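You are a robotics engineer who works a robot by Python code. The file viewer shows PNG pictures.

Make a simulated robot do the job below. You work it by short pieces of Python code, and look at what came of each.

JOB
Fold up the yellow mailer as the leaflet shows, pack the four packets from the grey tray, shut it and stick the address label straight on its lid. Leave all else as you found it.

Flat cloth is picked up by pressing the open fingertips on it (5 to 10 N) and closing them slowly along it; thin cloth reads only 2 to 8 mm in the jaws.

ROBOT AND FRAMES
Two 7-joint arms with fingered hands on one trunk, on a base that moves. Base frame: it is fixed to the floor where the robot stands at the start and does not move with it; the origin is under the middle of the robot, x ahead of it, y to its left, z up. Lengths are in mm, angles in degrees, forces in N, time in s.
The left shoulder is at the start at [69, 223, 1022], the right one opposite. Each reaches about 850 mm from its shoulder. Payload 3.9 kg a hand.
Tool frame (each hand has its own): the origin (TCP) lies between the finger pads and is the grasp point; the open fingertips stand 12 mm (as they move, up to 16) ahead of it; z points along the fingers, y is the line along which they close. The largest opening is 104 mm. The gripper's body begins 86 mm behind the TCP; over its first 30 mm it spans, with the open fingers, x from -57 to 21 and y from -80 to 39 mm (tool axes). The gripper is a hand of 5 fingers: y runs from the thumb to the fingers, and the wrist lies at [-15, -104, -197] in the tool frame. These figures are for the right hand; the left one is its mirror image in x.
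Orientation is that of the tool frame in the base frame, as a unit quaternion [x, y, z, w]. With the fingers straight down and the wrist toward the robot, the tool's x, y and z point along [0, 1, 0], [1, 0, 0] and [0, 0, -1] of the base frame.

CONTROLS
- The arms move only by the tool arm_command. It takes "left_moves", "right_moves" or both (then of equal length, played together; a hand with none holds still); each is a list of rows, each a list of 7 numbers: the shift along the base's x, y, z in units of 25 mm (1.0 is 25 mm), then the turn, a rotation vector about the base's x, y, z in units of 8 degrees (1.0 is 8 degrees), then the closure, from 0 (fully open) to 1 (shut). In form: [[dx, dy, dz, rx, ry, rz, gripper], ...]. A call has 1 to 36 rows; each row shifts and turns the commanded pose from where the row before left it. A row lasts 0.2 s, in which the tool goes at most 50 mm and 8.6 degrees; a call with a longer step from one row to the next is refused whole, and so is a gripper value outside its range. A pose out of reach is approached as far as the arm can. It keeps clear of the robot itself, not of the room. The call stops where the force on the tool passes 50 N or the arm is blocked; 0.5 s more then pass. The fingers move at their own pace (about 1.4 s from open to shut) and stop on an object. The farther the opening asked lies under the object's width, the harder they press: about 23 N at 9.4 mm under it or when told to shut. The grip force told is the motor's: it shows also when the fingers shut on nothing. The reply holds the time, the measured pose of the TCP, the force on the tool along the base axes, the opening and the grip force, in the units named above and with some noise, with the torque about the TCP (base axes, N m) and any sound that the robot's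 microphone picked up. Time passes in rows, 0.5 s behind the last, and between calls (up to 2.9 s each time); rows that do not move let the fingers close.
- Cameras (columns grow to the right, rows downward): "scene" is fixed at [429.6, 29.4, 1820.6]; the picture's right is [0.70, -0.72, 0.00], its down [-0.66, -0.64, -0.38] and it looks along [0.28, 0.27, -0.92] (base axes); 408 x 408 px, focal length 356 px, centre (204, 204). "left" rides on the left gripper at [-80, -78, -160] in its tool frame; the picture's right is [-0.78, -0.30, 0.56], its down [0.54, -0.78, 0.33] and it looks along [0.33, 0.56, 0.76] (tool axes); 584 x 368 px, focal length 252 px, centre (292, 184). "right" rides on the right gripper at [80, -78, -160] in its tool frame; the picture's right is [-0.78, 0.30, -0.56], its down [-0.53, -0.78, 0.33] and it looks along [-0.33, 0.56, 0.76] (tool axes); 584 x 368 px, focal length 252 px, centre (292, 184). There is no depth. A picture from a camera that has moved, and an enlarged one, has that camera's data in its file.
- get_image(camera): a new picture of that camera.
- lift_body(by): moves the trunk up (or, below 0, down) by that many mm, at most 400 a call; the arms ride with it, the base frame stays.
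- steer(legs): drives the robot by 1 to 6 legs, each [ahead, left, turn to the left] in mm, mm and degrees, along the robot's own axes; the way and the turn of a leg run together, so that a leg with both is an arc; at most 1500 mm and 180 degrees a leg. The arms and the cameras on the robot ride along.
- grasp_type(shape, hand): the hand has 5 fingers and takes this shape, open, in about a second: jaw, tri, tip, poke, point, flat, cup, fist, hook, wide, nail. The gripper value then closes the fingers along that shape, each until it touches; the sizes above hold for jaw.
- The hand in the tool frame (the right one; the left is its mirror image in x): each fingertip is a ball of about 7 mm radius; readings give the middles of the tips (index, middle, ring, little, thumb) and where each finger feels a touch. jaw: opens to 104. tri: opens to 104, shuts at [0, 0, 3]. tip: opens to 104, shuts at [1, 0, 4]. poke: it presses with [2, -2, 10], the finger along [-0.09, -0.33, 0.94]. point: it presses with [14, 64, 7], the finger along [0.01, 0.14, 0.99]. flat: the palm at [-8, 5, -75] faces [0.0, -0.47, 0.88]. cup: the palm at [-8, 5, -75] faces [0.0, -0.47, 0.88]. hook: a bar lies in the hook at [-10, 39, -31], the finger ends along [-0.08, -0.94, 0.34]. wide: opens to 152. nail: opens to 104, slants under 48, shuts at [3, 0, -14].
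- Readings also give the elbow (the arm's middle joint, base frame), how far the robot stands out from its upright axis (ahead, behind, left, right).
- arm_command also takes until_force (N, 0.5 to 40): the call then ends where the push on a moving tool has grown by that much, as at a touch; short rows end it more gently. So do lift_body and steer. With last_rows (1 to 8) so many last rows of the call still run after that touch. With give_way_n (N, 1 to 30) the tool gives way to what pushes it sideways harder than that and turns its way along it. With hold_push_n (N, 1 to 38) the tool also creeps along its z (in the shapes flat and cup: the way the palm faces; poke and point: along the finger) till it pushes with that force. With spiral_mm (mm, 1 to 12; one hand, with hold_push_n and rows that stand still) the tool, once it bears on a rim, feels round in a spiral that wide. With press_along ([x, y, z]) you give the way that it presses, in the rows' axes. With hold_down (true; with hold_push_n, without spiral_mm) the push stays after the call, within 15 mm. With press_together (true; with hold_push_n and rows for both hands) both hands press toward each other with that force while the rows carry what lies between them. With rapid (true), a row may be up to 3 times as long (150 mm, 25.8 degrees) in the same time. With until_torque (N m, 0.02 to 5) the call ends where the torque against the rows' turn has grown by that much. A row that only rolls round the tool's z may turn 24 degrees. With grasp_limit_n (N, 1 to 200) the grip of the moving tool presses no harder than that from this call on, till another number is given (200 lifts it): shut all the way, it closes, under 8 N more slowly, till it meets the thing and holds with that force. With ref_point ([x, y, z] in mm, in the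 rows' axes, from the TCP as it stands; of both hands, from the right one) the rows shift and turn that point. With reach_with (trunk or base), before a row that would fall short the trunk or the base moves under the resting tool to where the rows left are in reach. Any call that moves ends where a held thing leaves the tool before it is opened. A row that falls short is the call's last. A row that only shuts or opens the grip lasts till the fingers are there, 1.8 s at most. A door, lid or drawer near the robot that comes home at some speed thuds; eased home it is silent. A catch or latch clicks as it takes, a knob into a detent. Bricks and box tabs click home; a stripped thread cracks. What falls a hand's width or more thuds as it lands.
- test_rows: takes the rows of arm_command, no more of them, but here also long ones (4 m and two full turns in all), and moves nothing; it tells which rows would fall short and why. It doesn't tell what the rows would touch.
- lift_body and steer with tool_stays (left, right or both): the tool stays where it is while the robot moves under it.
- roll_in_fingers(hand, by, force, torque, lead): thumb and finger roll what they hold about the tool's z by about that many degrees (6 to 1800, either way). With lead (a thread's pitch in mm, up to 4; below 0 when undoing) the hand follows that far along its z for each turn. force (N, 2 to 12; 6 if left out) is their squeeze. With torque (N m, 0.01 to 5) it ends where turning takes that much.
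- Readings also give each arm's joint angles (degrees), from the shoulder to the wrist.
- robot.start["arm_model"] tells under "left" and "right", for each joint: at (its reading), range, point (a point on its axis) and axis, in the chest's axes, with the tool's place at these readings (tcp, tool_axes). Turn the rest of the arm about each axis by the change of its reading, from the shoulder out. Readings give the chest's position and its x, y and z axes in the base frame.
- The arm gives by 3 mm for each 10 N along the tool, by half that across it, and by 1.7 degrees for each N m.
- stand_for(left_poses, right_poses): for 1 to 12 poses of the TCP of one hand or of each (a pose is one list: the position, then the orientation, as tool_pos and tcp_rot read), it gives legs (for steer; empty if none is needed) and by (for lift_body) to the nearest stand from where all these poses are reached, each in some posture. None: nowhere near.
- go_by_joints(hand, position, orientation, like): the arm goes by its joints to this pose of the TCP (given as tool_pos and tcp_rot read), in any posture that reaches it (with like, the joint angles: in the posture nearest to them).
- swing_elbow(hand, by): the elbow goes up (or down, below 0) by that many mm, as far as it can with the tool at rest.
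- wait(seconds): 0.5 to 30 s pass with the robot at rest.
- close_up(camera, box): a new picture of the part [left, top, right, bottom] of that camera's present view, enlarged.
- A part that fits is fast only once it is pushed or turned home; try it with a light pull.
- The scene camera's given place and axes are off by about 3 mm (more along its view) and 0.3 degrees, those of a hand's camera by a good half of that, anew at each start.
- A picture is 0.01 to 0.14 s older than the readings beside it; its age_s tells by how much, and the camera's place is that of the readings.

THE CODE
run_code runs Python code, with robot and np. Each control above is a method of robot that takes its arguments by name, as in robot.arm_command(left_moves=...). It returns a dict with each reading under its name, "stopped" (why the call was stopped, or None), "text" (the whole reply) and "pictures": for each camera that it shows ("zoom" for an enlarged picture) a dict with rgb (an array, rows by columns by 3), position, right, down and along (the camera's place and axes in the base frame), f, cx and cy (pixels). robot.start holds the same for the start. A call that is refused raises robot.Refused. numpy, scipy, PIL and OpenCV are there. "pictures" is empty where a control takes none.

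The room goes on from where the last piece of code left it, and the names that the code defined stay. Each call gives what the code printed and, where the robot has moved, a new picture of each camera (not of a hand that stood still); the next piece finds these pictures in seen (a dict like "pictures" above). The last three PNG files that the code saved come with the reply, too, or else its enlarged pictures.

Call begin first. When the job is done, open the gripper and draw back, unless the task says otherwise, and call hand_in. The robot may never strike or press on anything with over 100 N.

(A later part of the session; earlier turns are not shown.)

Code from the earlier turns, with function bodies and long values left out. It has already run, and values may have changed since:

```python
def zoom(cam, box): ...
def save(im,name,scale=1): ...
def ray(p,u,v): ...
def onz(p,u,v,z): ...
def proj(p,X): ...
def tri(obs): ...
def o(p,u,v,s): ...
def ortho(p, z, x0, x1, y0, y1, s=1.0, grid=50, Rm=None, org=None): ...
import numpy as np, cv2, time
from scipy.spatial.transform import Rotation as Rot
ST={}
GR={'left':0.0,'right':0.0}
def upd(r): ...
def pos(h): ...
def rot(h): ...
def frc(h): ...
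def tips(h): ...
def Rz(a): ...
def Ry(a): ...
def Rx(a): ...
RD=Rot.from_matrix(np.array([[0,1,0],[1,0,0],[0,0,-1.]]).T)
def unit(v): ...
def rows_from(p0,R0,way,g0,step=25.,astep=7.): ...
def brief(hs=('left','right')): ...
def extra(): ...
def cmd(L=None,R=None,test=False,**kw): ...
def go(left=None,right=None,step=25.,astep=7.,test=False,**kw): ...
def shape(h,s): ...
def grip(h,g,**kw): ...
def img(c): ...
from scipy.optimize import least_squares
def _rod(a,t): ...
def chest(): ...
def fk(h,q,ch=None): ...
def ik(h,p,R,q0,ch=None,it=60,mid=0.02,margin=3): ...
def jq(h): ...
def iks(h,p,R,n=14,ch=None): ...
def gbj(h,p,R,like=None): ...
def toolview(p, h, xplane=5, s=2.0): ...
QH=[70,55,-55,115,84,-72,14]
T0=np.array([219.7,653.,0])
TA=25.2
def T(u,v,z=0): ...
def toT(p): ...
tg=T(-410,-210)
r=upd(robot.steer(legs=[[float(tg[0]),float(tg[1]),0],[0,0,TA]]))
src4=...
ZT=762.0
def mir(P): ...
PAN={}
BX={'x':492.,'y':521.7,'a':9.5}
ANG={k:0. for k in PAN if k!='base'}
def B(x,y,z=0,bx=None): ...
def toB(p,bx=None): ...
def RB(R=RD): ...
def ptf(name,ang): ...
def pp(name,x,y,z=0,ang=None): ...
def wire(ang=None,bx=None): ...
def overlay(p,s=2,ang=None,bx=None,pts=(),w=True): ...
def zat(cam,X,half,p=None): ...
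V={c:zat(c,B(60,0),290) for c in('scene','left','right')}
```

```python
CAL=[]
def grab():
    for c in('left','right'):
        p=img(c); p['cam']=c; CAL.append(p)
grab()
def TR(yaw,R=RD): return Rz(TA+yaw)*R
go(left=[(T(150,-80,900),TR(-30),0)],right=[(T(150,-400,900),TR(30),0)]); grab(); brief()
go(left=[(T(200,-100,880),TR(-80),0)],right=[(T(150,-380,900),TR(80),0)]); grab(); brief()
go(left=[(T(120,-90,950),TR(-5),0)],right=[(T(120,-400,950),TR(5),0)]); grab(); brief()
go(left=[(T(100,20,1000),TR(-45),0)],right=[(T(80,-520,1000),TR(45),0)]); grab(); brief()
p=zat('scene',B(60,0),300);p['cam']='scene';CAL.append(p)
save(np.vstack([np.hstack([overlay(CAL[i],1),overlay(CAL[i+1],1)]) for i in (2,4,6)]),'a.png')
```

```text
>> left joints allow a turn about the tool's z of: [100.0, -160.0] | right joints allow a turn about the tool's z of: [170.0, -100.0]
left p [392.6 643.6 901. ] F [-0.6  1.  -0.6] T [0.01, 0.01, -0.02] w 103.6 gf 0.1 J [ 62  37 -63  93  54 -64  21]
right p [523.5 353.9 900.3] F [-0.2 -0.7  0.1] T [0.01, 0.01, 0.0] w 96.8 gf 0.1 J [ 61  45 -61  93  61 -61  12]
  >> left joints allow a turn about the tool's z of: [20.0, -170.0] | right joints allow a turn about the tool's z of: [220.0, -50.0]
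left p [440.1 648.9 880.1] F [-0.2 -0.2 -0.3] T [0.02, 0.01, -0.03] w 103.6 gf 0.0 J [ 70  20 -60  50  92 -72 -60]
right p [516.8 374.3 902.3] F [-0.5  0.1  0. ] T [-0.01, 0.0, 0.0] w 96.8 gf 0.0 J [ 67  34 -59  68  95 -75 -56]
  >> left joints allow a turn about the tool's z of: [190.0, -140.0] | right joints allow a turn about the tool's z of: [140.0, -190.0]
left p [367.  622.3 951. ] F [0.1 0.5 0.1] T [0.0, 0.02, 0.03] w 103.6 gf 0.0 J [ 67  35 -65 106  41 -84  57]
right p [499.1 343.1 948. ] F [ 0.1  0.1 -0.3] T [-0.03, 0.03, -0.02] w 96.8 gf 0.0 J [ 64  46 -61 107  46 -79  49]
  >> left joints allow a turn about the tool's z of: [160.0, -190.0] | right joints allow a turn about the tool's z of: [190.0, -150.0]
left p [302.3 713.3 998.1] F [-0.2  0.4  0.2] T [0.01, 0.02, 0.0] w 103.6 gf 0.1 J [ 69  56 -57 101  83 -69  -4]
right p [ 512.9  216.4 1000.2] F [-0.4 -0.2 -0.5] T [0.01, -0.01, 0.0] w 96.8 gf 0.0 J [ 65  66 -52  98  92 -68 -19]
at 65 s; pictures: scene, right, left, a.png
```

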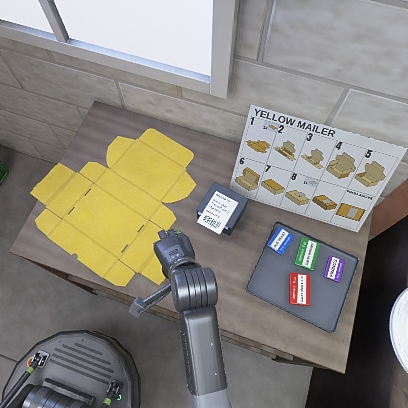

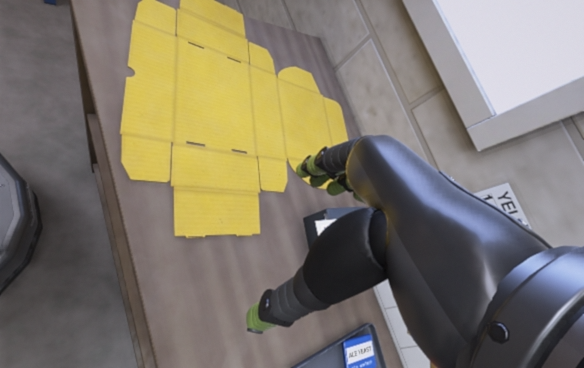

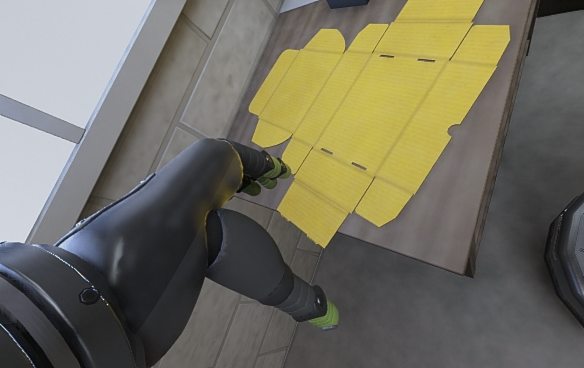

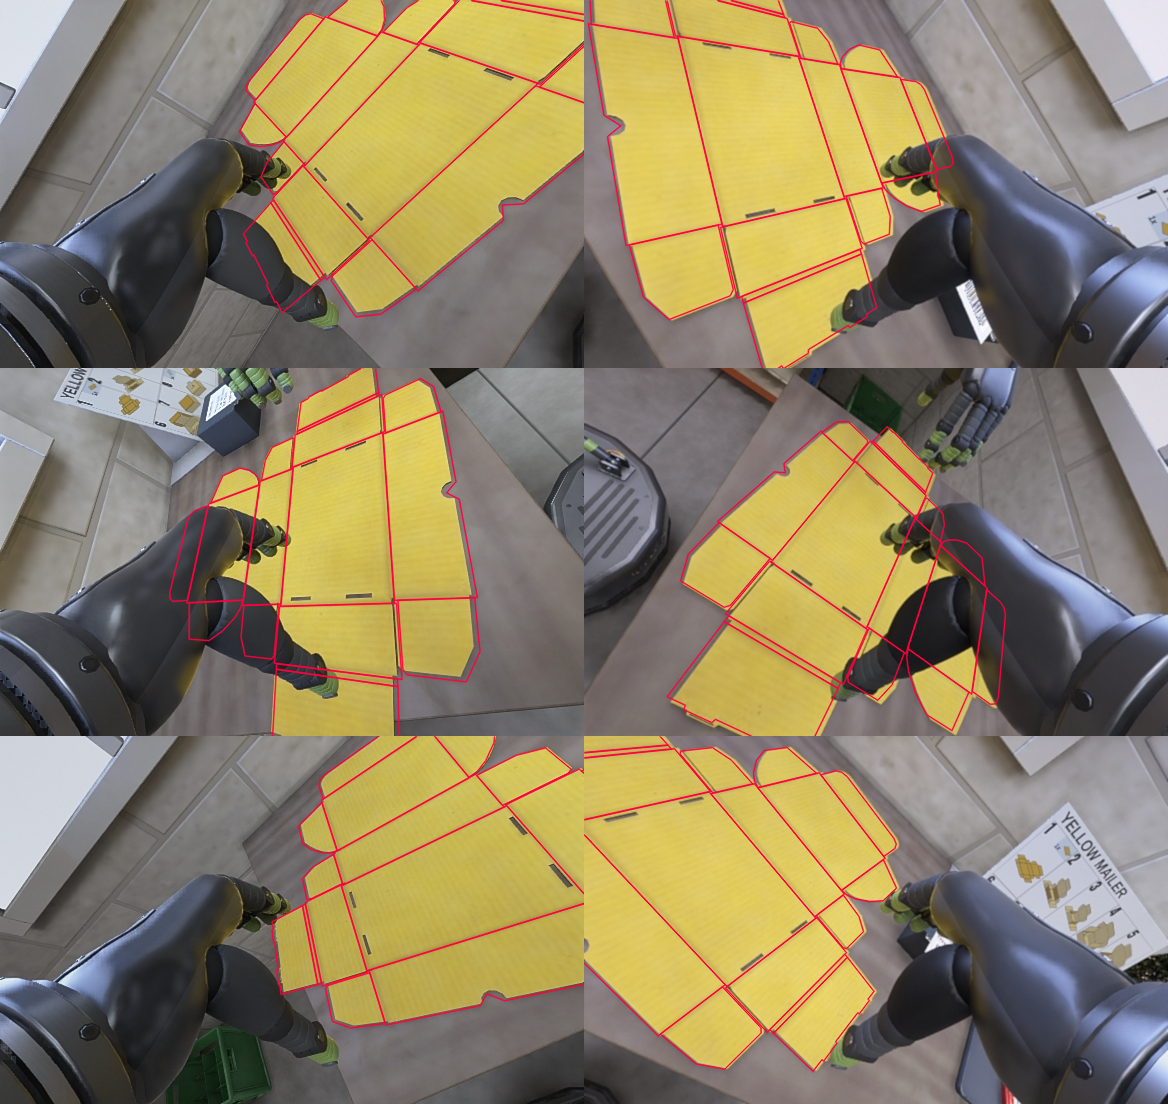

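```python
src5 = r'''
from scipy.ndimage import map_coordinates, gaussian_filter
CO={c:np.zeros(6) for c in('left','right','scene')}
def corr(p,cam=None,co=None):
    cam=cam or p['cam']; o=CO[cam] if co is None else co
    raw=p.get('raw') or {k:np.array(p[k],float) for k in('position','right','down','along')}
    M=np.c_[raw['right'],raw['down'],raw['along']]
    M2=M@Rot.from_rotvec(o[:3],degrees=True).as_matrix()
    q=dict(p);q['raw']=raw;q['cam']=cam
    q['position']=raw['position']+M@o[3:];q['right'],q['down'],q['along']=M2.T
    return q
def yel(p):
    if 'Y' not in p:
        a=p['rgb'].astype(float); R,G,Bl=a[...,0],a[...,1],a[...,2]
        p['Y']=gaussian_filter(np.clip(np.minimum(R,G)-Bl-3*np.clip(G-R,0,None),0,None),0.5)
    return p['Y']
def samples(ds=12):
    out=[]
    for n in PAN:
        P=np.array(PAN[n][3],float)
        for a,b in zip(P,np.roll(P,-1,0)):
            L=np.linalg.norm(b-a)
            if L<20: continue
            k=max(2,int(L/ds))
            for t in (np.arange(k)+.5)/k: out.append((n,a+(b-a)*t,(b-a)/L))
    return out
SMP=samples(); SN=np.array([s[0] for s in SMP]); SP=np.array([[*s[1],0] for s in SMP]); SD=np.array([[*s[2],0] for s in SMP])
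SI={n:np.where(SN==n)[0] for n in PAN}
def spts(ang,bx,dz=0):
    P=np.zeros_like(SP);D=np.zeros_like(SP);Rw=Rz(bx['a']).as_matrix(); o=np.array([bx['x'],bx['y'],ZT+dz])
    for n in PAN:
        R,t=ptf(n,ang);i=SI[n];P[i]=(SP[i]@R.T+t)@Rw.T+o;D[i]=SD[i]@R.T@Rw.T
    return P,D
def match(p,P,D,rmm):
    Y=yel(p);H,W=Y.shape
    dep=(P-p['position'])@p['along']
    uv=proj(p,P);t=proj(p,P+D)-uv;t/=np.linalg.norm(t,axis=1)[:,None]+1e-9;n=np.c_[-t[:,1],t[:,0]]
    out=[]
    for i in range(len(P)):
        if dep[i]<30: continue
        r=max(3,rmm*p['f']/dep[i]);s=np.arange(-r-3,r+3.01,0.5)
        q=uv[i]+s[:,None]*n[i]-0.5
        if q.min()<0 or q[:,0].max()>W-1 or q[:,1].max()>H-1: continue
        y=map_coordinates(Y,[q[:,1],q[:,0]],order=1)
        a,b=y[:4].mean(),y[-4:].mean()
        if max(a,b)<55 or min(a,b)>22: continue
        e=q[0] if a<b else q[-1]; col=p['rgb'][int(e[1]),int(e[0])].astype(int)
        if col[1]>col[0]+8 and col[1]>col[2]+20: continue
        m=(a+b)/2;k=np.where((y[:-1]-m)*(y[1:]-m)<0)[0]
        if len(k)!=1: continue
        k=k[0];s0=s[k]+0.5*(m-y[k])/(y[k+1]-y[k])
        out.append((i,*(uv[i]+s0*n[i]),*n[i],dep[i]/p['f']))
    return np.array(out).reshape(-1,6)
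def resid(p,P,m):
    if len(m)==0: return np.zeros(0)
    return ((proj(p,P[m[:,0].astype(int)])-m[:,1:3])*m[:,3:5]).sum(1)*m[:,5]
'''
open('lib.py','a').write(src5); exec(src5)
for p in CAL: yel(p)
x=np.r_[492,521.7,9.5,0,np.zeros(18)]
cams=['left','right','scene']
def unp(x): return {'x':x[0],'y':x[1],'a':x[2]},x[3],{c:x[4+6*i:10+6*i] for i,c in enumerate(cams)}
sig=np.r_[[.25]*3+[2]*3,[.25]*3+[2]*3,[.3]*3+[3,3,6]]
for rmm in(10,6,4,4):
    bx,dz,co=unp(x);P,D=spts(ANG,bx,dz)
    M=[match(corr(p,co=co[p['cam']]),P,D,rmm) for p in CAL]
    def f(x):
        bx,dz,co=unp(x);P,D=spts(ANG,bx,dz)
        return np.r_[np.concatenate([resid(corr(p,co=co[p['cam']]),P,m)*0.3 for p,m in zip(CAL,M)]),x[4:]/sig*0.5]
    x=least_squares(f,x,loss='soft_l1',f_scale=0.5).x
np.set_printoptions(precision=2); print(unp(x))
bx,dz,co=unp(x);P,D=spts(ANG,bx,dz)
for p,m in zip(CAL,M):
    r_=resid(corr(p,co=co[p['cam']]),P,m); print(p['cam'],len(m),np.median(np.abs(r_)))
np.set_printoptions(precision=1)
```

```text
({'x': np.float64(495.77240360436105), 'y': np.float64(520.0476591957976), 'a': np.float64(9.55762695005143)}, np.float64(-1.4848163862274302), {'left': array([-0.18, -0.07, -0.12, -0.67, -1.54, -1.7 ]), 'right': array([-0.06, -0.23, -0.22, -1.29,  0.04,  4.61]), 'scene': array([0.04, 0.05, 0.11, 3.22, 0.57, 1.26])})
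left 146 1.1368406508447122
right 109 1.1513812521102316
left 69 0.5912667883426505
right 90 0.47000272205868443
left 86 1.2330027642563661
right 92 1.0611818221507154
left 91 1.1850099126442337
right 96 0.5571955452148529
left 119 0.676237936628865
right 103 0.56277392834758
scene 125 0.32300418688628285
at 65 s; pictures: none, as the robot has not moved
```

```python
for c in cams: CO[c]=co[c].copy()
BX.update({k:float(v) for k,v in bx.items()})
src6=r'''
def img(c): return corr(robot.get_image(camera=c)['pictures'][c],c)
def zoom(cam,box): return corr(robot.close_up(camera=cam,box=[int(round(b)) for b in box])['pictures']['zoom'],cam)
def wait(t=0.5):
    r=upd(robot.wait(seconds=t)); return r
def touch(h,d,f=3,stepmm=2.5,g=None,**kw):
    d=np.asarray(d,float);n=int(np.ceil(np.linalg.norm(d)/stepmm)); g=GR[h] if g is None else g
    rows=[[*[float(v) for v in d/n/25],0,0,0,g]]*n
    return cmd(**{'L' if h=='left' else 'R':rows},until_force=f,**kw)
def rel(h,d,n=None,g=None,rv=(0,0,0),**kw):
    d=np.asarray(d,float);n=n or max(1,int(np.ceil(np.linalg.norm(d)/15)),int(np.ceil(np.linalg.norm(rv)/6))); g=GR[h] if g is None else g
    rows=[[*[float(v) for v in d/n/25],*[float(v) for v in np.array(rv)/n/8],g]]*n
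    return cmd(**{'L' if h=='left' else 'R':rows},**kw)
'''
open('lib.py','a').write(src6); exec(src6)
for i in range(5):
    wait(0.5); print(pos('left'),pos('right'),frc('left'),frc('right'),ST['robot x, y, heading'])
go(left=[(B(0,0,60),RB(Rz(-45)*RD),0.3)])
brief(['left'])
r=touch('left',[0,0,-60],3); print(r['text'])
print(tips('left'))
```

```text
[302.3 713.  998. ] [ 512.9  216.6 1000.2] [ 0.8 -0.6 -0.4] [ 0.4 -0.1 -0.7] [-59.3, 293.2, 24.7]
[302.3 713.  998. ] [ 512.9  216.6 1000.2] [ 0.6  0.  -1.1] [ 0.9  0.2 -0.4] [-59.3, 293.2, 24.7]
[302.3 713.  998. ] [ 512.9  216.6 1000.2] [ 0.1  0.6 -0.2] [-0.2 -0.3  0.5] [-59.3, 293.2, 24.7]
[302.3 713.  998. ] [ 512.9  216.6 1000.2] [-1.  -0.4 -0.2] [-0.3 -0.2  0.6] [-59.3, 293.2, 24.7]
[302.3 713.  998. ] [ 512.9  216.6 1000.2] [ 0.   0.3 -0.1] [ 0.7 -0.2 -0.1] [-59.3, 293.2, 24.7]
  >> left joints allow a turn about the tool's z of: [20.0, -110.0]
left p [493.1 520.5 822.8] F [-0.8  0.1  0.1] T [0.02, -0.01, -0.01] w 73.2 gf 0.0 J [ 65   8 -68  52  73 -53 -26]
  >> left_touch: [-, [6.7, 43.5, 12.2], -, -, -] | left joints allow a turn about the tool's z of: [10.0, -100.0] | stopped in row 22 (left hand): the force on the tool changed by as much as was asked; the commanded pose now lies on the row's line, as far along as the tool got
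STOPPED stopped in row 22 (left hand): the force on the tool changed by as much as was asked; the commanded pose now lies on the row's line, as far along as the tool got
time: 77.9
left_tool_pos: [495.1, 518.5, 775.4]
left_tcp_rot: [0.889, 0.458, 0.002, -0.001]
left_contact_force: [-0.3, -0.7, 1.9]
left_torque: [0.03, -0.05, -0.01]
left_gripper_width: 72.9
left_gripper_force: 0.0
left_shape: jaw
left_fingertips: [[-6.3, 44.6, 4.1], [11.2, 43.4, 3.9], [27.3, 43.8, 0.3], [42.1, 46.4, -13.8], [-0.2, -44.9, 2.8]]
left_touch: [-, [6.7, 43.5, 12.2], -, -, -]
left_joint angles: [62.0, 4.1, -66.6, 43.4, 74.2, -48.6, -33.3]
left_elbow: [121.3, 630.2, 1026.9]
right_tool_pos: [513.2, 216.0, 999.9]
right_tcp_rot: [0.173, 0.985, 0.001, 0.001]
right_contact_force: [-1.0, -0.1, -0.5]
right_torque: [0.01, 0.04, -0.05]
right_gripper_width: 96.8
right_gripper_force: 0.2
right_shape: jaw
right_fingertips: [[5.6, 57.1, 2.6], [-10.8, 59.9, 4.4], [-28.7, 59.1, -0.2], [-43.8, 56.6, -18.9], [-0.2, -59.8, 2.0]]
right_joint angles: [64.8, 66.2, -52.6, 98.6, 92.2, -68.1, -18.3]
right_elbow: [295.0, -107.0, 1128.4]
left joints allow a turn about the tool's z of: [10.0, -100.0]
trunk travel left (down, up): [-301.0, 91.0]
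robot x, y, heading: [-59.3, 293.2, 24.7]
stands out: [669.0, 367.0, 306.0, 592.0]
chest position: [-79.8, 285.7, 1185.9]
chest axes: [[0.9072, 0.4194, -0.0329], [-0.4196, 0.9077, 0.0017], [0.0306, 0.0122, 0.9995]]
stopped in row 22 (left hand): the force on the tool changed by as much as was asked; the commanded pose now lies on the row's line, as far along as the tool got
[[527.8 487.5 771.3]
 [537.  502.4 771.6]
 [546.6 515.3 775.2]
 [557.3 525.8 789.4]
 [458.4 544.4 772.6]]
at 78 s; pictures: scene, left
```

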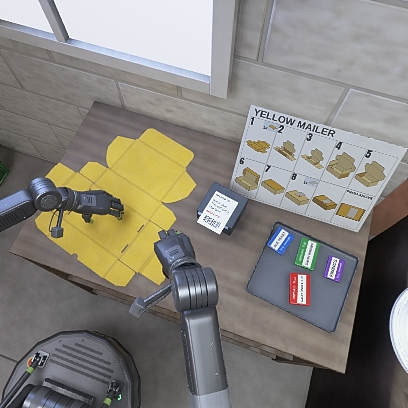

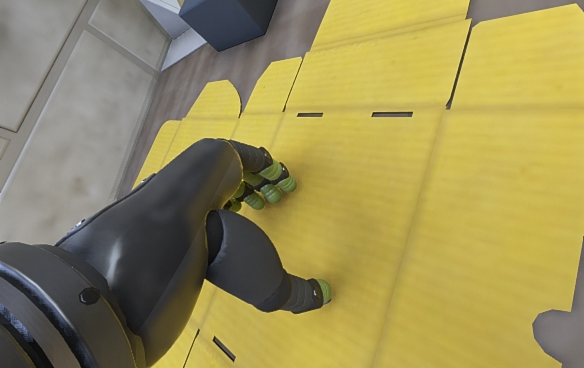

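```python
src7=r'''
def still(h,n=4,**kw): return cmd(**{'L' if h=='left' else 'R':[[0,0,0,0,0,0,GR[h]]]*n},**kw)
def fitbox(views,names=('x','y','a'),rmms=(20,10,5,4),prior=0.002,verbose=True):
    x=np.array([BX[n] if n in BX else ANG[n] for n in names],float);x0=x.copy()
    def un(x):
        bx=dict(BX);an=dict(ANG)
        for n,v in zip(names,x): (bx if n in BX else an)[n]=float(v)
        return an,bx
    for rmm in rmms:
        P,D=spts(*un(x));M=[match(p,P,D,rmm) for p in views]
        def f(x):
            P,D=spts(*un(x)); return np.r_[np.concatenate([resid(p,P,m) for p,m in zip(views,M)]),(x-x0)*prior**.5]
        s=least_squares(f,x,loss='cauchy',f_scale=max(1.2,rmm/4));x=s.x
    an,bx=un(x);BX.update(bx);ANG.update(an)
    if verbose:
        P,D=spts(an,bx)
        print('fit',{n:round(float(v),1) for n,v in zip(names,x)},[(p['cam'],len(m),round(float(np.median(np.abs(resid(p,P,m)))),1) if len(m) else 0) for p,m in zip(views,M)])
'''
open('lib.py','a').write(src7); exec(src7)
still('left',6,hold_push_n=7); brief(['left'])
d=T(95,-125,ZT)-B(0,0); print(d)
rel('left',[d[0],d[1],0],n=20,rv=(0,0,TA-BX['a']),hold_push_n=7); brief(['left'])
BX.update(x=T(95,-125)[0],y=T(95,-125)[1],a=TA)
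V=[zat('scene',B(60,0),300),img('right'),img('left')]
fitbox(V); print(toT(B(0,0)))
save(overlay(V[0],2),'a.png')
```

```text
>> left_touch: [-, [7.9, 43.9, 12.1], -, -, [-4.1, -49.8, 10.9]] | left joints allow a turn about the tool's z of: [10.0, -100.0]
left p [495.  516.8 773.9] F [-1.5  0.1  7.5] T [-0.03, -0.09, -0.02] w 71.7 gf 0.0 J [ 62   4 -66  43  74 -48 -34]
[-136.9   60.3    0. ]
  >> left_touch: [-, [8.2, 44.7, 12.3], -, -, -] | left joints allow a turn about the tool's z of: [110.0, -130.0]
left p [360.5 576.1 773.6] F [ 1.8 -1.3  7.5] T [-0.07, -0.31, -0.03] w 73.2 gf 0.1 J [ 48  33 -66  91  50 -49   7]
fit {'x': 355.1, 'y': 598.5, 'a': 27.5} [('scene', 28, 1.8), ('right', 15, 4.1), ('left', 19, 0.6)]
[  99.3 -107.   762. ]
at 87 s; pictures: scene, left, a.png
```

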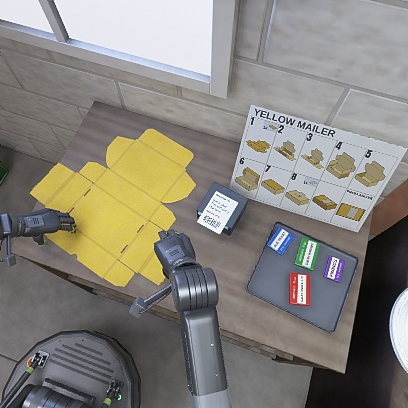

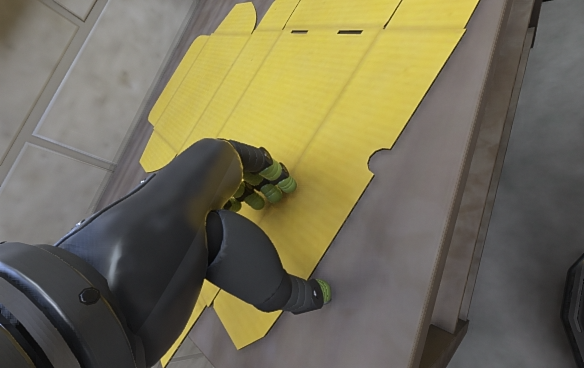

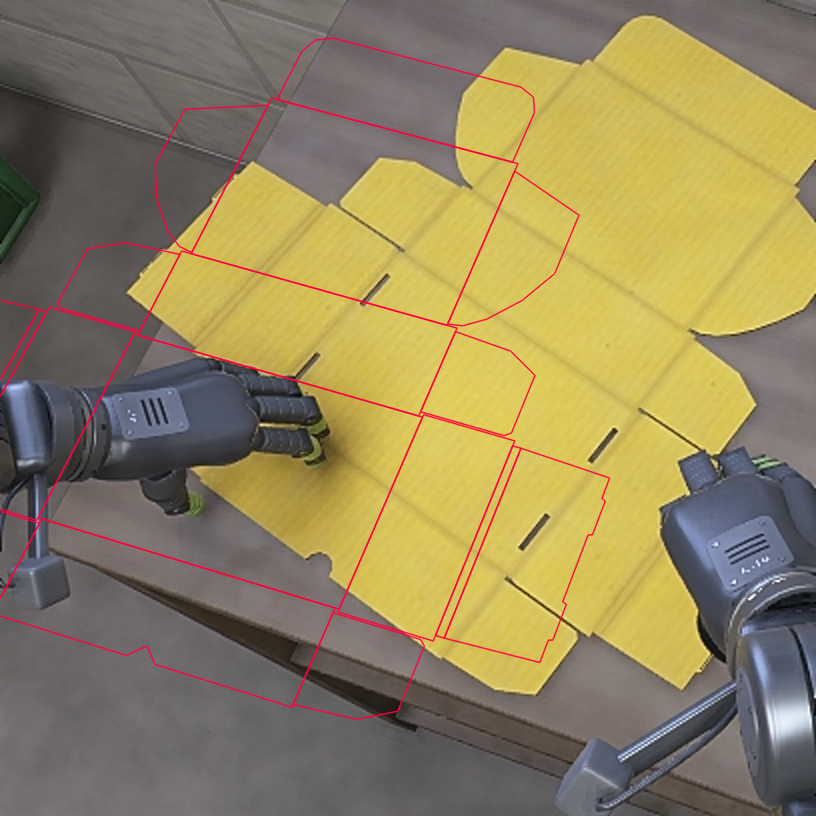

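```python
rel('left',[0,0,60])
BX.update({k:float(v) for k,v in bx.items()})
shape('left','flat'); shape('right','flat')
fitbox([zat('scene',B(60,0),300),img('right'),img('left')],rmms=(8,4))
print(ST['left_fingertips'],ST['right_fingertips'])
def O(yaw,pitch=0,roll=0): # box-frame yaw; pitch>0 lifts the fingers forward; roll about the hand's forward axis
    return Rz(BX['a']+yaw)*Rx(roll)*Ry(-pitch)*RD
def at(P,R,tp): return np.asarray(P,float)-R.apply(tp)
for h in('left','right'):
    t=np.array(ST[h+'_fingertips'])
    for pit in(0,10,15,20): print(h,pit,O(0,pit).apply(t)[:,2])
```

```text
>> left joints allow a turn about the tool's z of: [160.0, -100.0]
fit {'x': 494.5, 'y': 519.8, 'a': 9.6} [('scene', 127, 0.5), ('right', 115, 1.2), ('left', 98, 1.0)]
[[-11.6, 96.1, -24.5], [11.2, 106.6, -20.2], [32.6, 96.8, -24.4], [54.0, 74.1, -33.3], [-41.6, 57.0, -47.0]] [[11.4, 90.4, -18.3], [-10.8, 100.9, -14.3], [-31.9, 91.5, -18.2], [-54.0, 73.0, -31.3], [47.1, 52.9, -46.0]]
left 0 [24.5 20.2 24.4 33.3 47. ]
left 10 [40.8 38.4 40.8 45.7 56.2]
left 15 [48.5 47.1 48.6 51.3 60.2]
left 20 [55.9 55.4 56.  56.6 63.7]
right 0 [18.3 14.3 18.2 31.3 46. ]
right 10 [33.7 31.6 33.8 43.5 54.5]
right 15 [41.1 39.9 41.3 49.1 58.1]
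right 20 [48.1 47.9 48.4 54.4 61.3]
at 92 s; pictures: scene, right, left, 113_zoom.png
```

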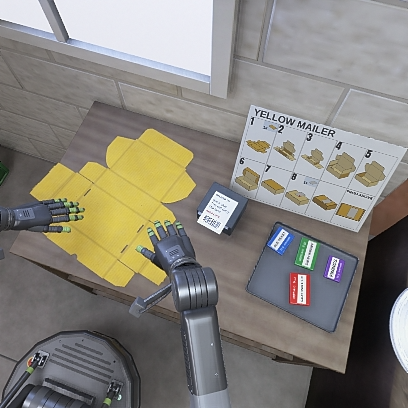

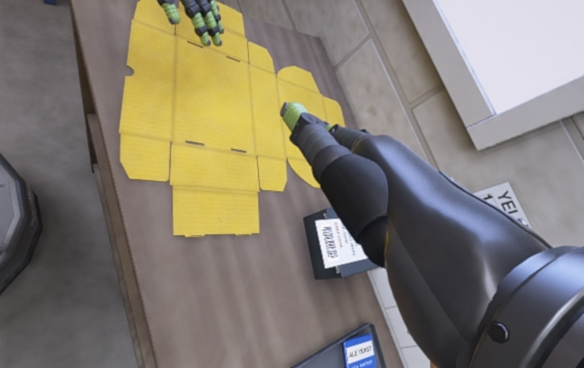

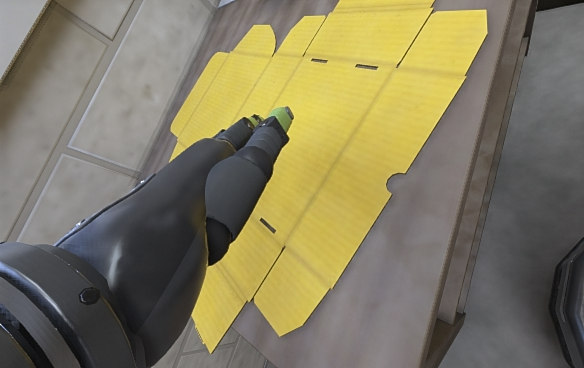

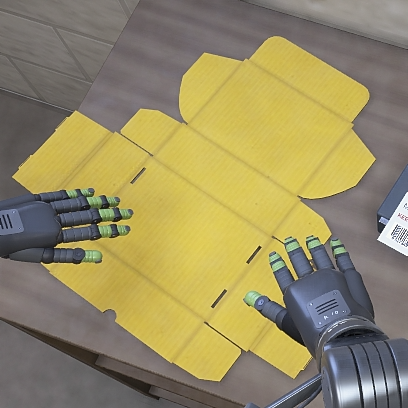

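```python
FT={'left':np.array([11.,103,-18]),'right':np.array([-11.,103,-18])}
RL=O(-15,12);RR=O(25,12)
go(left=[(at(B(10,100,30),RL,FT['left']),RL,0)],right=[(at(B(10,-100,80),RR,FT['right']),RR,0),(at(B(10,-100,30),RR,FT['right']),RR,0)])
brief()
for h in('left','right'):
    touch(h,[0,0,-35],3); print(toB(tips(h)))
src8=r'''
def O(yaw,pitch=0,roll=0): return Rz(BX['a']+yaw)*Rx(roll)*Ry(-pitch)*RD
def at(P,R,tp): return np.asarray(P,float)-R.apply(tp)
def extra():
    out=[]
    for l in ST['text'].split('\n'):
        if 'touch' in l[:14]: out.append(l)
        elif l.startswith(('left','right','time','trunk','robot x','stands out','chest ','stopped in')): continue
        else: out.append(l)
    if out: print('  >>',' | '.join(out))
def slide(d,ang,n,piv,**kw):
    rows={}
    for h in('left','right'):
        p=pos(h);rr=[];prev=p
        for i in range(1,n+1):
            q=piv+np.array([d[0],d[1],0])*i/n+Rz(ang*i/n).apply(p-piv)
            rr.append([*[float(v) for v in (q-prev)/25],0,0,float(ang/n/8),GR[h]]);prev=q
        rows[h]=rr
    return cmd(rows['left'],rows['right'],**kw)
'''
open('lib.py','a').write(src8); exec(src8)
slide([0,0],0,5,B(0,0),hold_push_n=5,press_along=[0,0,-1]); brief()
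slide([-25,10],3,8,B(0,0),hold_push_n=5,press_along=[0,0,-1]); brief()
V=[zat('scene',B(60,0),300)]
save(overlay(V[0],2),'a.png')
```

```text
>> left joints allow a turn about the tool's z of: [20.0, -180.0] | right joints allow a turn about the tool's z of: [120.0, -50.0]
left p [388.8 618.3 754.2] F [0.5 0.6 0.1] T [-0.01, 0.02, -0.01] w 0.2 gf 0.0 J [ 39  33 -59  87  32 -38  22]
right p [436.4 377.3 754. ] F [0.6 0.6 0.9] T [0.02, 0.02, 0.02] w 0.2 gf 0.0 J [ 32  38 -62 104   4 -55  60]
  >> left_touch: [-, [10.6, 106.7, -15.4], -, -, -] | left joints allow a turn about the tool's z of: [20.0, -160.0] | stopped in row 14 (left hand): the force on the tool changed by as much as was asked; the commanded pose now lies on the row's line, as far along as the tool got
STOPPED stopped in row 14 (left hand): the force on the tool changed by as much as was asked; the commanded pose now lies on the row's line, as far along as the tool got
[[ -3.2  81.    7.9]
 [ 13.7  99.4   6.2]
 [  9.  123.5   8.1]
 [ -8.7 150.5  11.9]
 [-52.6  63.3  21.3]]
  >> left_touch: [-, [10.4, 103.4, -15.0], -, -, -] | right_touch: [-, [-11.0, 106.0, -13.9], -, -, -] | right joints allow a turn about the tool's z of: [180.0, -50.0] | stopped in row 14 (right hand): the force on the tool changed by as much as was asked; the commanded pose now lies on the row's line, as far along as the tool got
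STOPPED stopped in row 14 (right hand): the force on the tool changed by as much as was asked; the commanded pose now lies on the row's line, as far along as the tool got
[[  -4.4  -83.5   10.7]
 [  15.4  -99.3    7.1]
 [  13.6 -122.4    8.8]
 [   2.3 -153.3   15.7]
 [ -55.7  -75.6   22.2]]
  >> left_touch: [-, [11.2, 104.7, -15.2], -, -, -] | right_touch: [-, [-10.4, 105.5, -16.0], -, -, -]
left p [390.7 619.1 724.4] F [-0.2 -0.3  4.1] T [0.03, -0.37, -0.03] w 0.2 gf 0.1 J [ 37  31 -59  82  30 -33  20]
right p [437.  376.5 724.5] F [0.  0.6 3.8] T [0.12, -0.3, 0.04] w 0.2 gf 0.0 J [ 30  36 -61  99  -1 -51  61]
  >> left_touch: [-, [11.7, 104.7, -14.9], -, -, -] | right_touch: [-, [-10.1, 105.0, -14.2], [-33.2, 94.3, -17.1], -, -]
left p [361.4 621.2 723.5] F [ 0.1 -0.8  4.6] T [0.08, -0.37, -0.02] w 0.2 gf 0.0 J [ 32  34 -55  88  24 -35  26]
right p [420.4 384.  724.8] F [ 2.  -1.3  5.7] T [0.34, -0.44, -0.19] w 0.2 gf 0.1 J [ 29  36 -62 100  -2 -51  60]
at 106 s; pictures: scene, right, left, a.png
```

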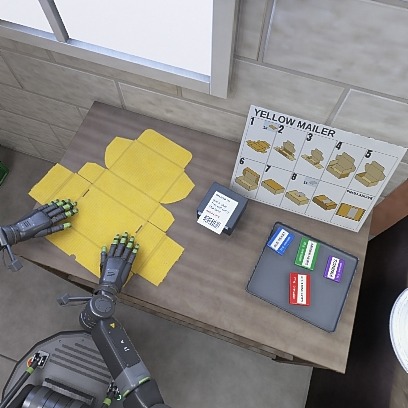

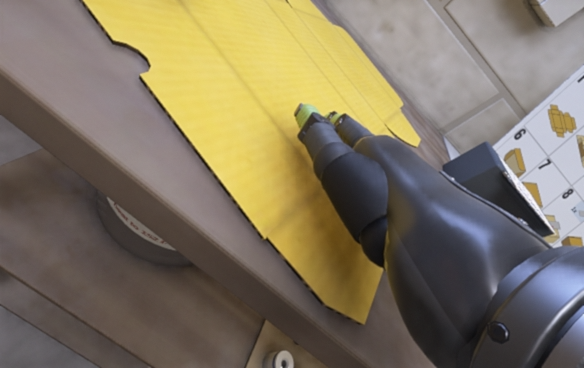

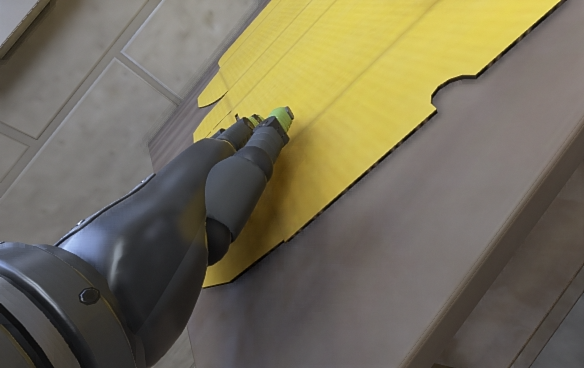

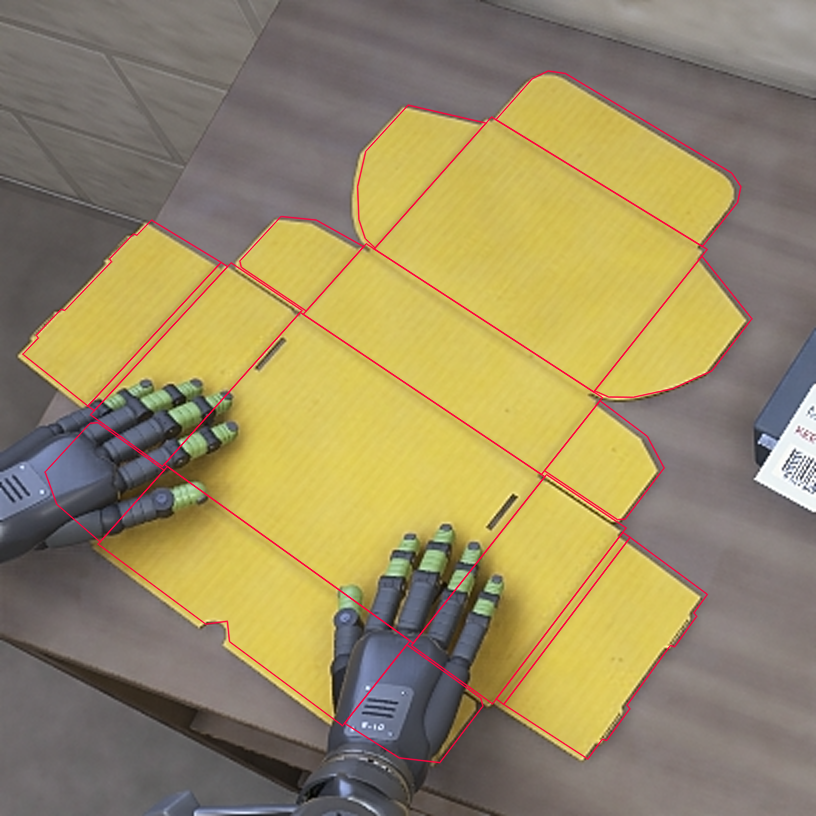

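```python
go(left=[(pos('left')+[0,0,80],None,0)],right=[(pos('right')+[0,0,80],None,0)])
shape('left','poke');shape('right','poke')
fitbox([zat('scene',B(60,0),300),img('right'),img('left')],rmms=(8,4))
PK={'left':np.array([-2,7,4.6]),'right':np.array([2,7,4.6])}
RL=O(-10,8);RR=O(30,8)
go(left=[(at(B(88,196,60),RL,PK['left']),RL,0),(at(B(88,196,22),RL,PK['left']),RL,0)],right=[(at(B(88,-196,60),RR,PK['right']),RR,0),(at(B(88,-196,22),RR,PK['right']),RR,0)])
brief()
for h in('left','right'):
    touch(h,[0,0,-22],2,stepmm=1.5); still(h); print(toB(tips(h)[0]),frc(h))
V=[zat('left',B(88,196),70),zat('right',B(88,-196),70)]
save(np.hstack([overlay(v,1.2) for v in V]),'a.png')
```

```text
fit {'x': 489.3, 'y': 521.5, 'a': 9.5} [('scene', 122, 0.5), ('right', 105, 0.5), ('left', 61, 1.3)]
left p [536.3 732.2 790.9] F [ 0.4 -0.6 -0.3] T [0.02, -0.02, 0.01] w 0.2 gf 0.0 J [ 70   1 -42   6  71 -33 -42]
right p [602.3 334.1 785.9] F [ 0.1  0.  -0.4] T [0.01, -0.03, -0.01] w 0.2 gf 0.0 J [ 52  40 -62  74  45 -39  23]
[ 78.9 197.5  19.1] [-0.5  0.1 -0.6]
  >> right_touch: [[4.8, 2.8, 10.8], -, -, -, -]
STOPPED stopped in row 14 (right hand): the force on the tool changed by as much as was asked; the commanded pose now lies on the row's line, as far along as the tool got
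  >> right_touch: [[5.0, 3.3, 11.1], -, -, -, -]
[  82.  -199.     6.7] [ 0.  -0.3  1.9]
at 121 s; pictures: scene, right, left, a.png
```

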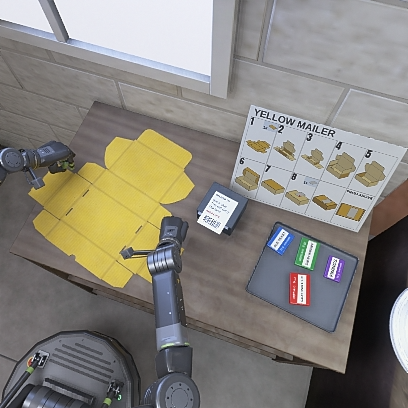

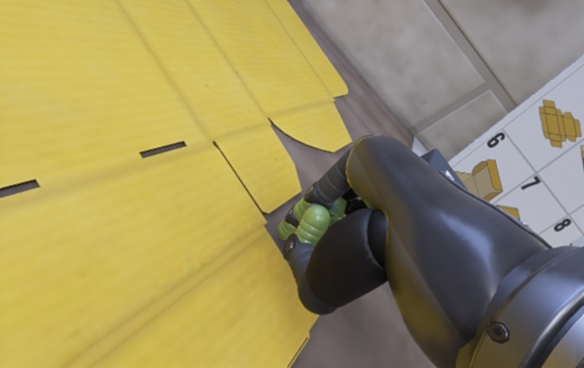

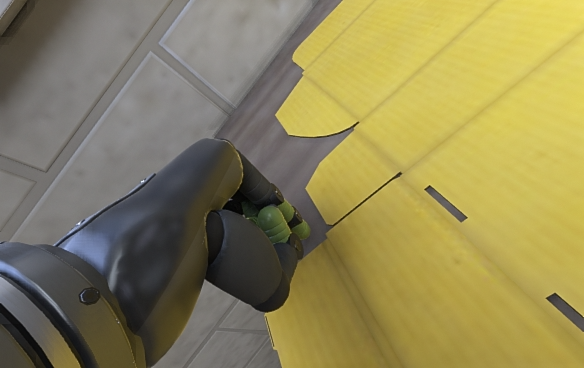

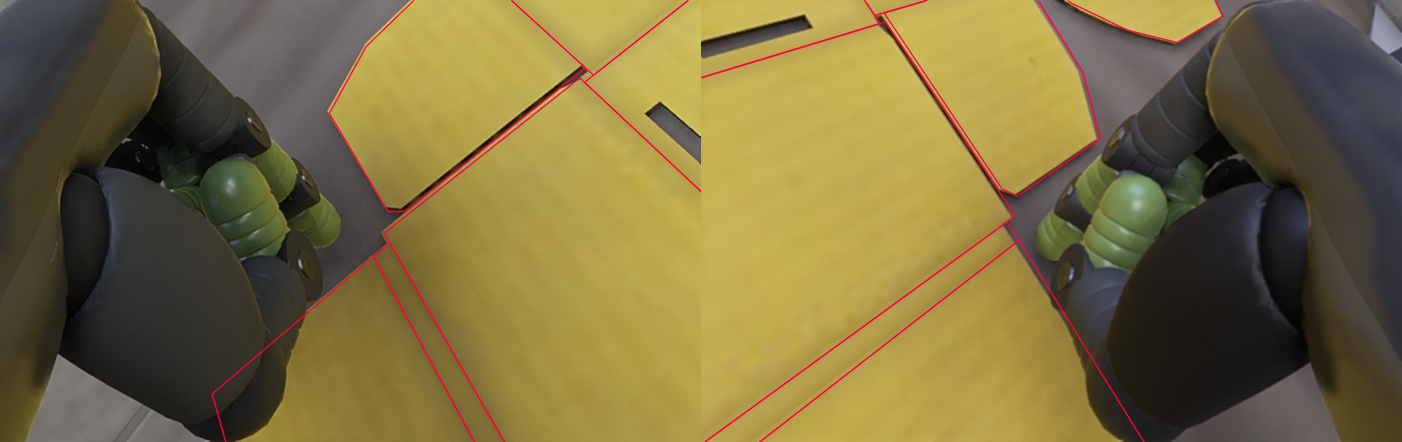

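```python
go(left=[(pos('left')+[-30,-10,110],None,0)],right=[(pos('right')+[-30,0,120],None,0)])
upd(robot.lift_body(by=-70)); upd(robot.steer(legs=[[30,30,0]])); print(ST['robot x, y, heading'],ST['chest position'],ST['left_fingertips'],ST['right_fingertips'])
def tp(h,i=0): return np.array(ST[h+'_fingertips'][i],float)
go(left=[(at(B(88,196,50),RL,tp('left')),RL,0),(at(B(88,196,20),RL,tp('left')),RL,0)],right=[(at(B(88,-196,50),RR,tp('right')),RR,0),(at(B(88,-196,20),RR,tp('right')),RR,0)])
brief()
for h in('left','right'):
    touch(h,[0,0,-22],2,stepmm=1.5); still(h); print(toB(tips(h)[0]),frc(h))
```

```text
[-45.2, 334.0, 24.8] [-49.4, 334.5, 1114.0] [[-3.5, -0.1, 3.2], [9.2, -4.4, -47.8], [24.8, -7.7, -54.3], [36.8, -7.6, -61.9], [-5.6, -2.9, -41.0]] [[1.6, 1.4, 2.4], [-9.3, -4.0, -47.0], [-25.2, -7.0, -55.9], [-37.3, -8.3, -61.0], [6.2, -3.3, -40.8]]
left p [542.9 732.6 783.5] F [0.  0.2 0. ] T [0.01, 0.0, 0.0] w 0.2 gf 0.1 J [ 54   5 -18  58  27 -60 -14]
right p [607.1 342.1 783.2] F [ 0.4 -0.6  0.3] T [-0.03, -0.02, -0.01] w 0.2 gf 0.0 J [ 43  44 -38  91  44 -55  16]
STOPPED stopped in row 13 (left hand): the force on the tool changed by as much as was asked; the commanded pose now lies on the row's line, as far along as the tool got
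[ 87.3 198.5   5.1] [ 0.7  0.9 -0.2]
  >> right_touch: [[5.2, 3.0, 11.1], -, -, -, -]
STOPPED stopped in row 12 (right hand): the force on the tool changed by as much as was asked; the commanded pose now lies on the row's line, as far along as the tool got
  >> left_touch: [[-5.0, 2.8, 10.9], -, -, -, -] | right_touch: [[4.6, 4.0, 10.5], -, -, -, -]
[  87.1 -196.7    6.2] [0.6 0.3 0.9]
at 135 s; pictures: scene, right, left
```

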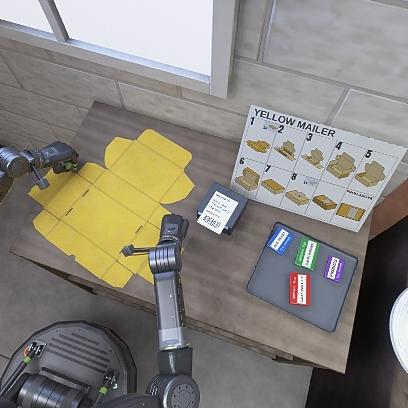

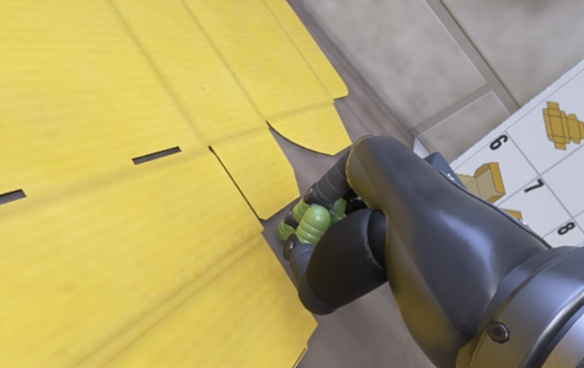

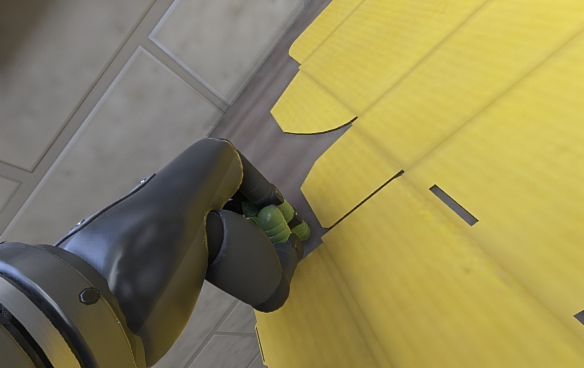

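```python
d=T(95,-220,ZT)-B(0,0); d=d+Rz(TA).apply([-7,0,0]); print(d)
slide(d*0.5,(TA-BX['a'])/2,10,B(0,0)); brief()
BX.update(x=BX['x']+d[0]/2,y=BX['y']+d[1]/2,a=(BX['a']+TA)/2)
V=[zat('scene',B(60,0),300),img('right'),img('left')]
fitbox(V);print(toT(B(0,0)),toB(tips('left')[0]),toB(tips('right')[0]))
save(overlay(V[0],2),'a.png')
```

```text
[-96.3 -30.1   0. ]
  >> left_touch: [[-2.8, 0.4, 9.7], -, -, -, -]
left p [464.  723.8 771.9] F [0.  1.1 1.3] T [-0.01, 0.02, -0.01] w 0.2 gf 0.1 J [ 40  14 -24  84  22 -66   6]
right p [583.2 343.  769.7] F [-0.4 -0.6  1.4] T [0.01, 0.02, 0.01] w 0.2 gf 0.0 J [ 41  46 -39  93  51 -52   8]
fit {'x': 454.5, 'y': 509.3, 'a': 15.9} [('scene', 113, 0.4), ('right', 35, 1.9), ('left', 30, 0.5)]
[ 151.3 -230.   762. ] [ 66.5 201.4   6.7] [  76.8 -193.8    5.3]
at 138 s; pictures: scene, right, left, a.png
```

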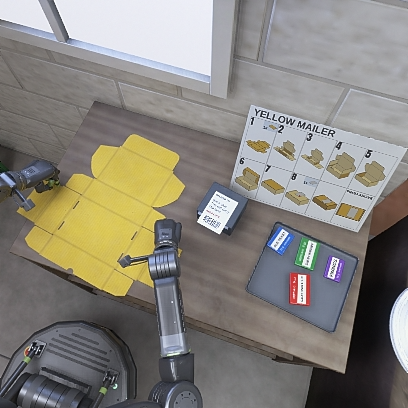

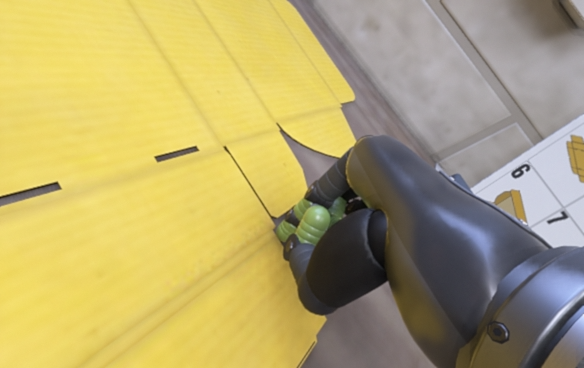

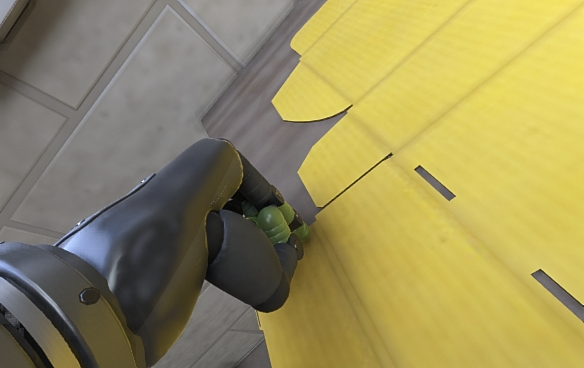

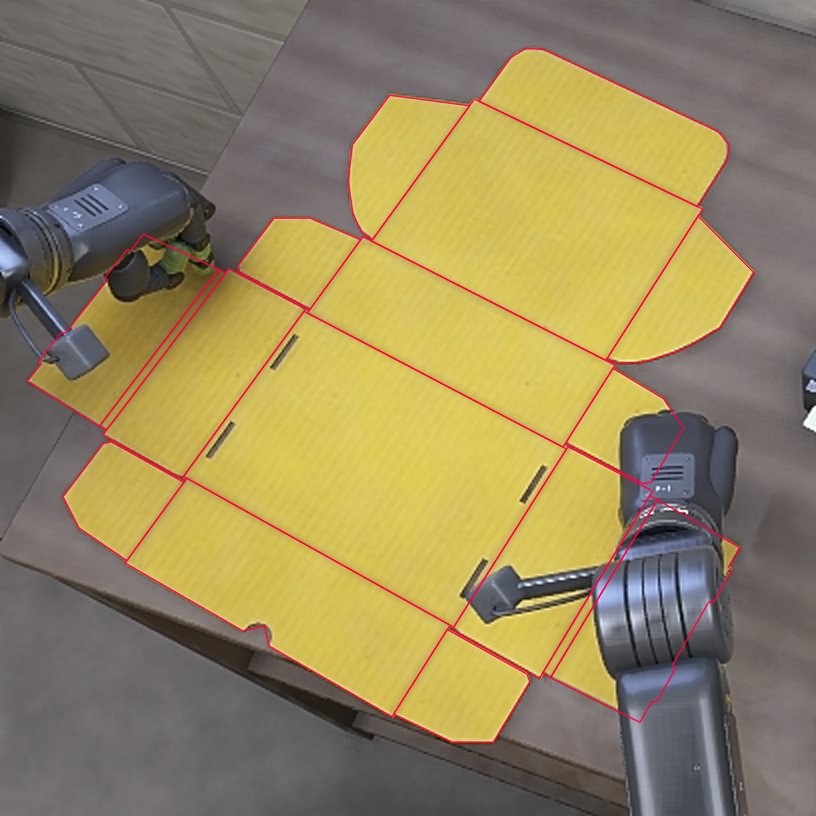

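```python
rel('left',[0,0,12]); RL=rot('left')
go(left=[(at(B(86,197,17),RL,tp('left')),RL,0)])
touch('left',[0,0,-20],2,stepmm=1.5)
d=T(95,-222,ZT)-B(0,0); d=d+Rz(TA).apply([-3,0,0]); print(d)
da=TA-BX['a']+1
slide(d,da,16,B(0,0),hold_push_n=1.5,press_along=[0,0,-1]); brief()
BX.update(x=BX['x']+d[0],y=BX['y']+d[1],a=TA)
V=[zat('scene',B(60,0),300),img('right'),img('left')]
fitbox(V);print(toT(B(0,0)),toB(tips('left')[0]),toB(tips('right')[0]))
save(overlay(V[0],2),'a.png')
```

```text
>> right_touch: [[5.4, 3.0, 10.9], -, -, -, -]
  >> right_touch: [[4.4, 2.5, 10.9], -, -, -, -]
  >> left_touch: [[-5.0, 3.2, 11.4], -, -, -, -]
STOPPED stopped in row 10 (left hand): the force on the tool changed by as much as was asked; the commanded pose now lies on the row's line, as far along as the tool got
[-57. -18.   0.]
  >> left_touch: [[-4.1, 0.2, 9.5], -, -, -, -] | right_touch: [[4.8, 3.9, 10.7], -, -, -, -]
left p [389.5 708.3 769.5] F [ 1.8 -0.1  2.1] T [0.02, -0.02, 0.03] w 0.2 gf 0.0 J [ 28  16 -22 104  10 -75  19]
right p [554.4 350.8 770. ] F [ 0.5 -1.   2.7] T [-0.02, -0.02, -0.02] w 0.2 gf 0.1 J [ 40  48 -40  95  60 -50  -4]
fit {'x': 403.5, 'y': 493.6, 'a': 25.0} [('scene', 117, 0.4), ('right', 33, 1.3), ('left', 35, 0.2)]
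[  98.4 -222.5  762. ] [ 77.3 198.2   3.9] [  77.1 -190.1    5. ]
at 146 s; pictures: scene, right, left, a.png
```

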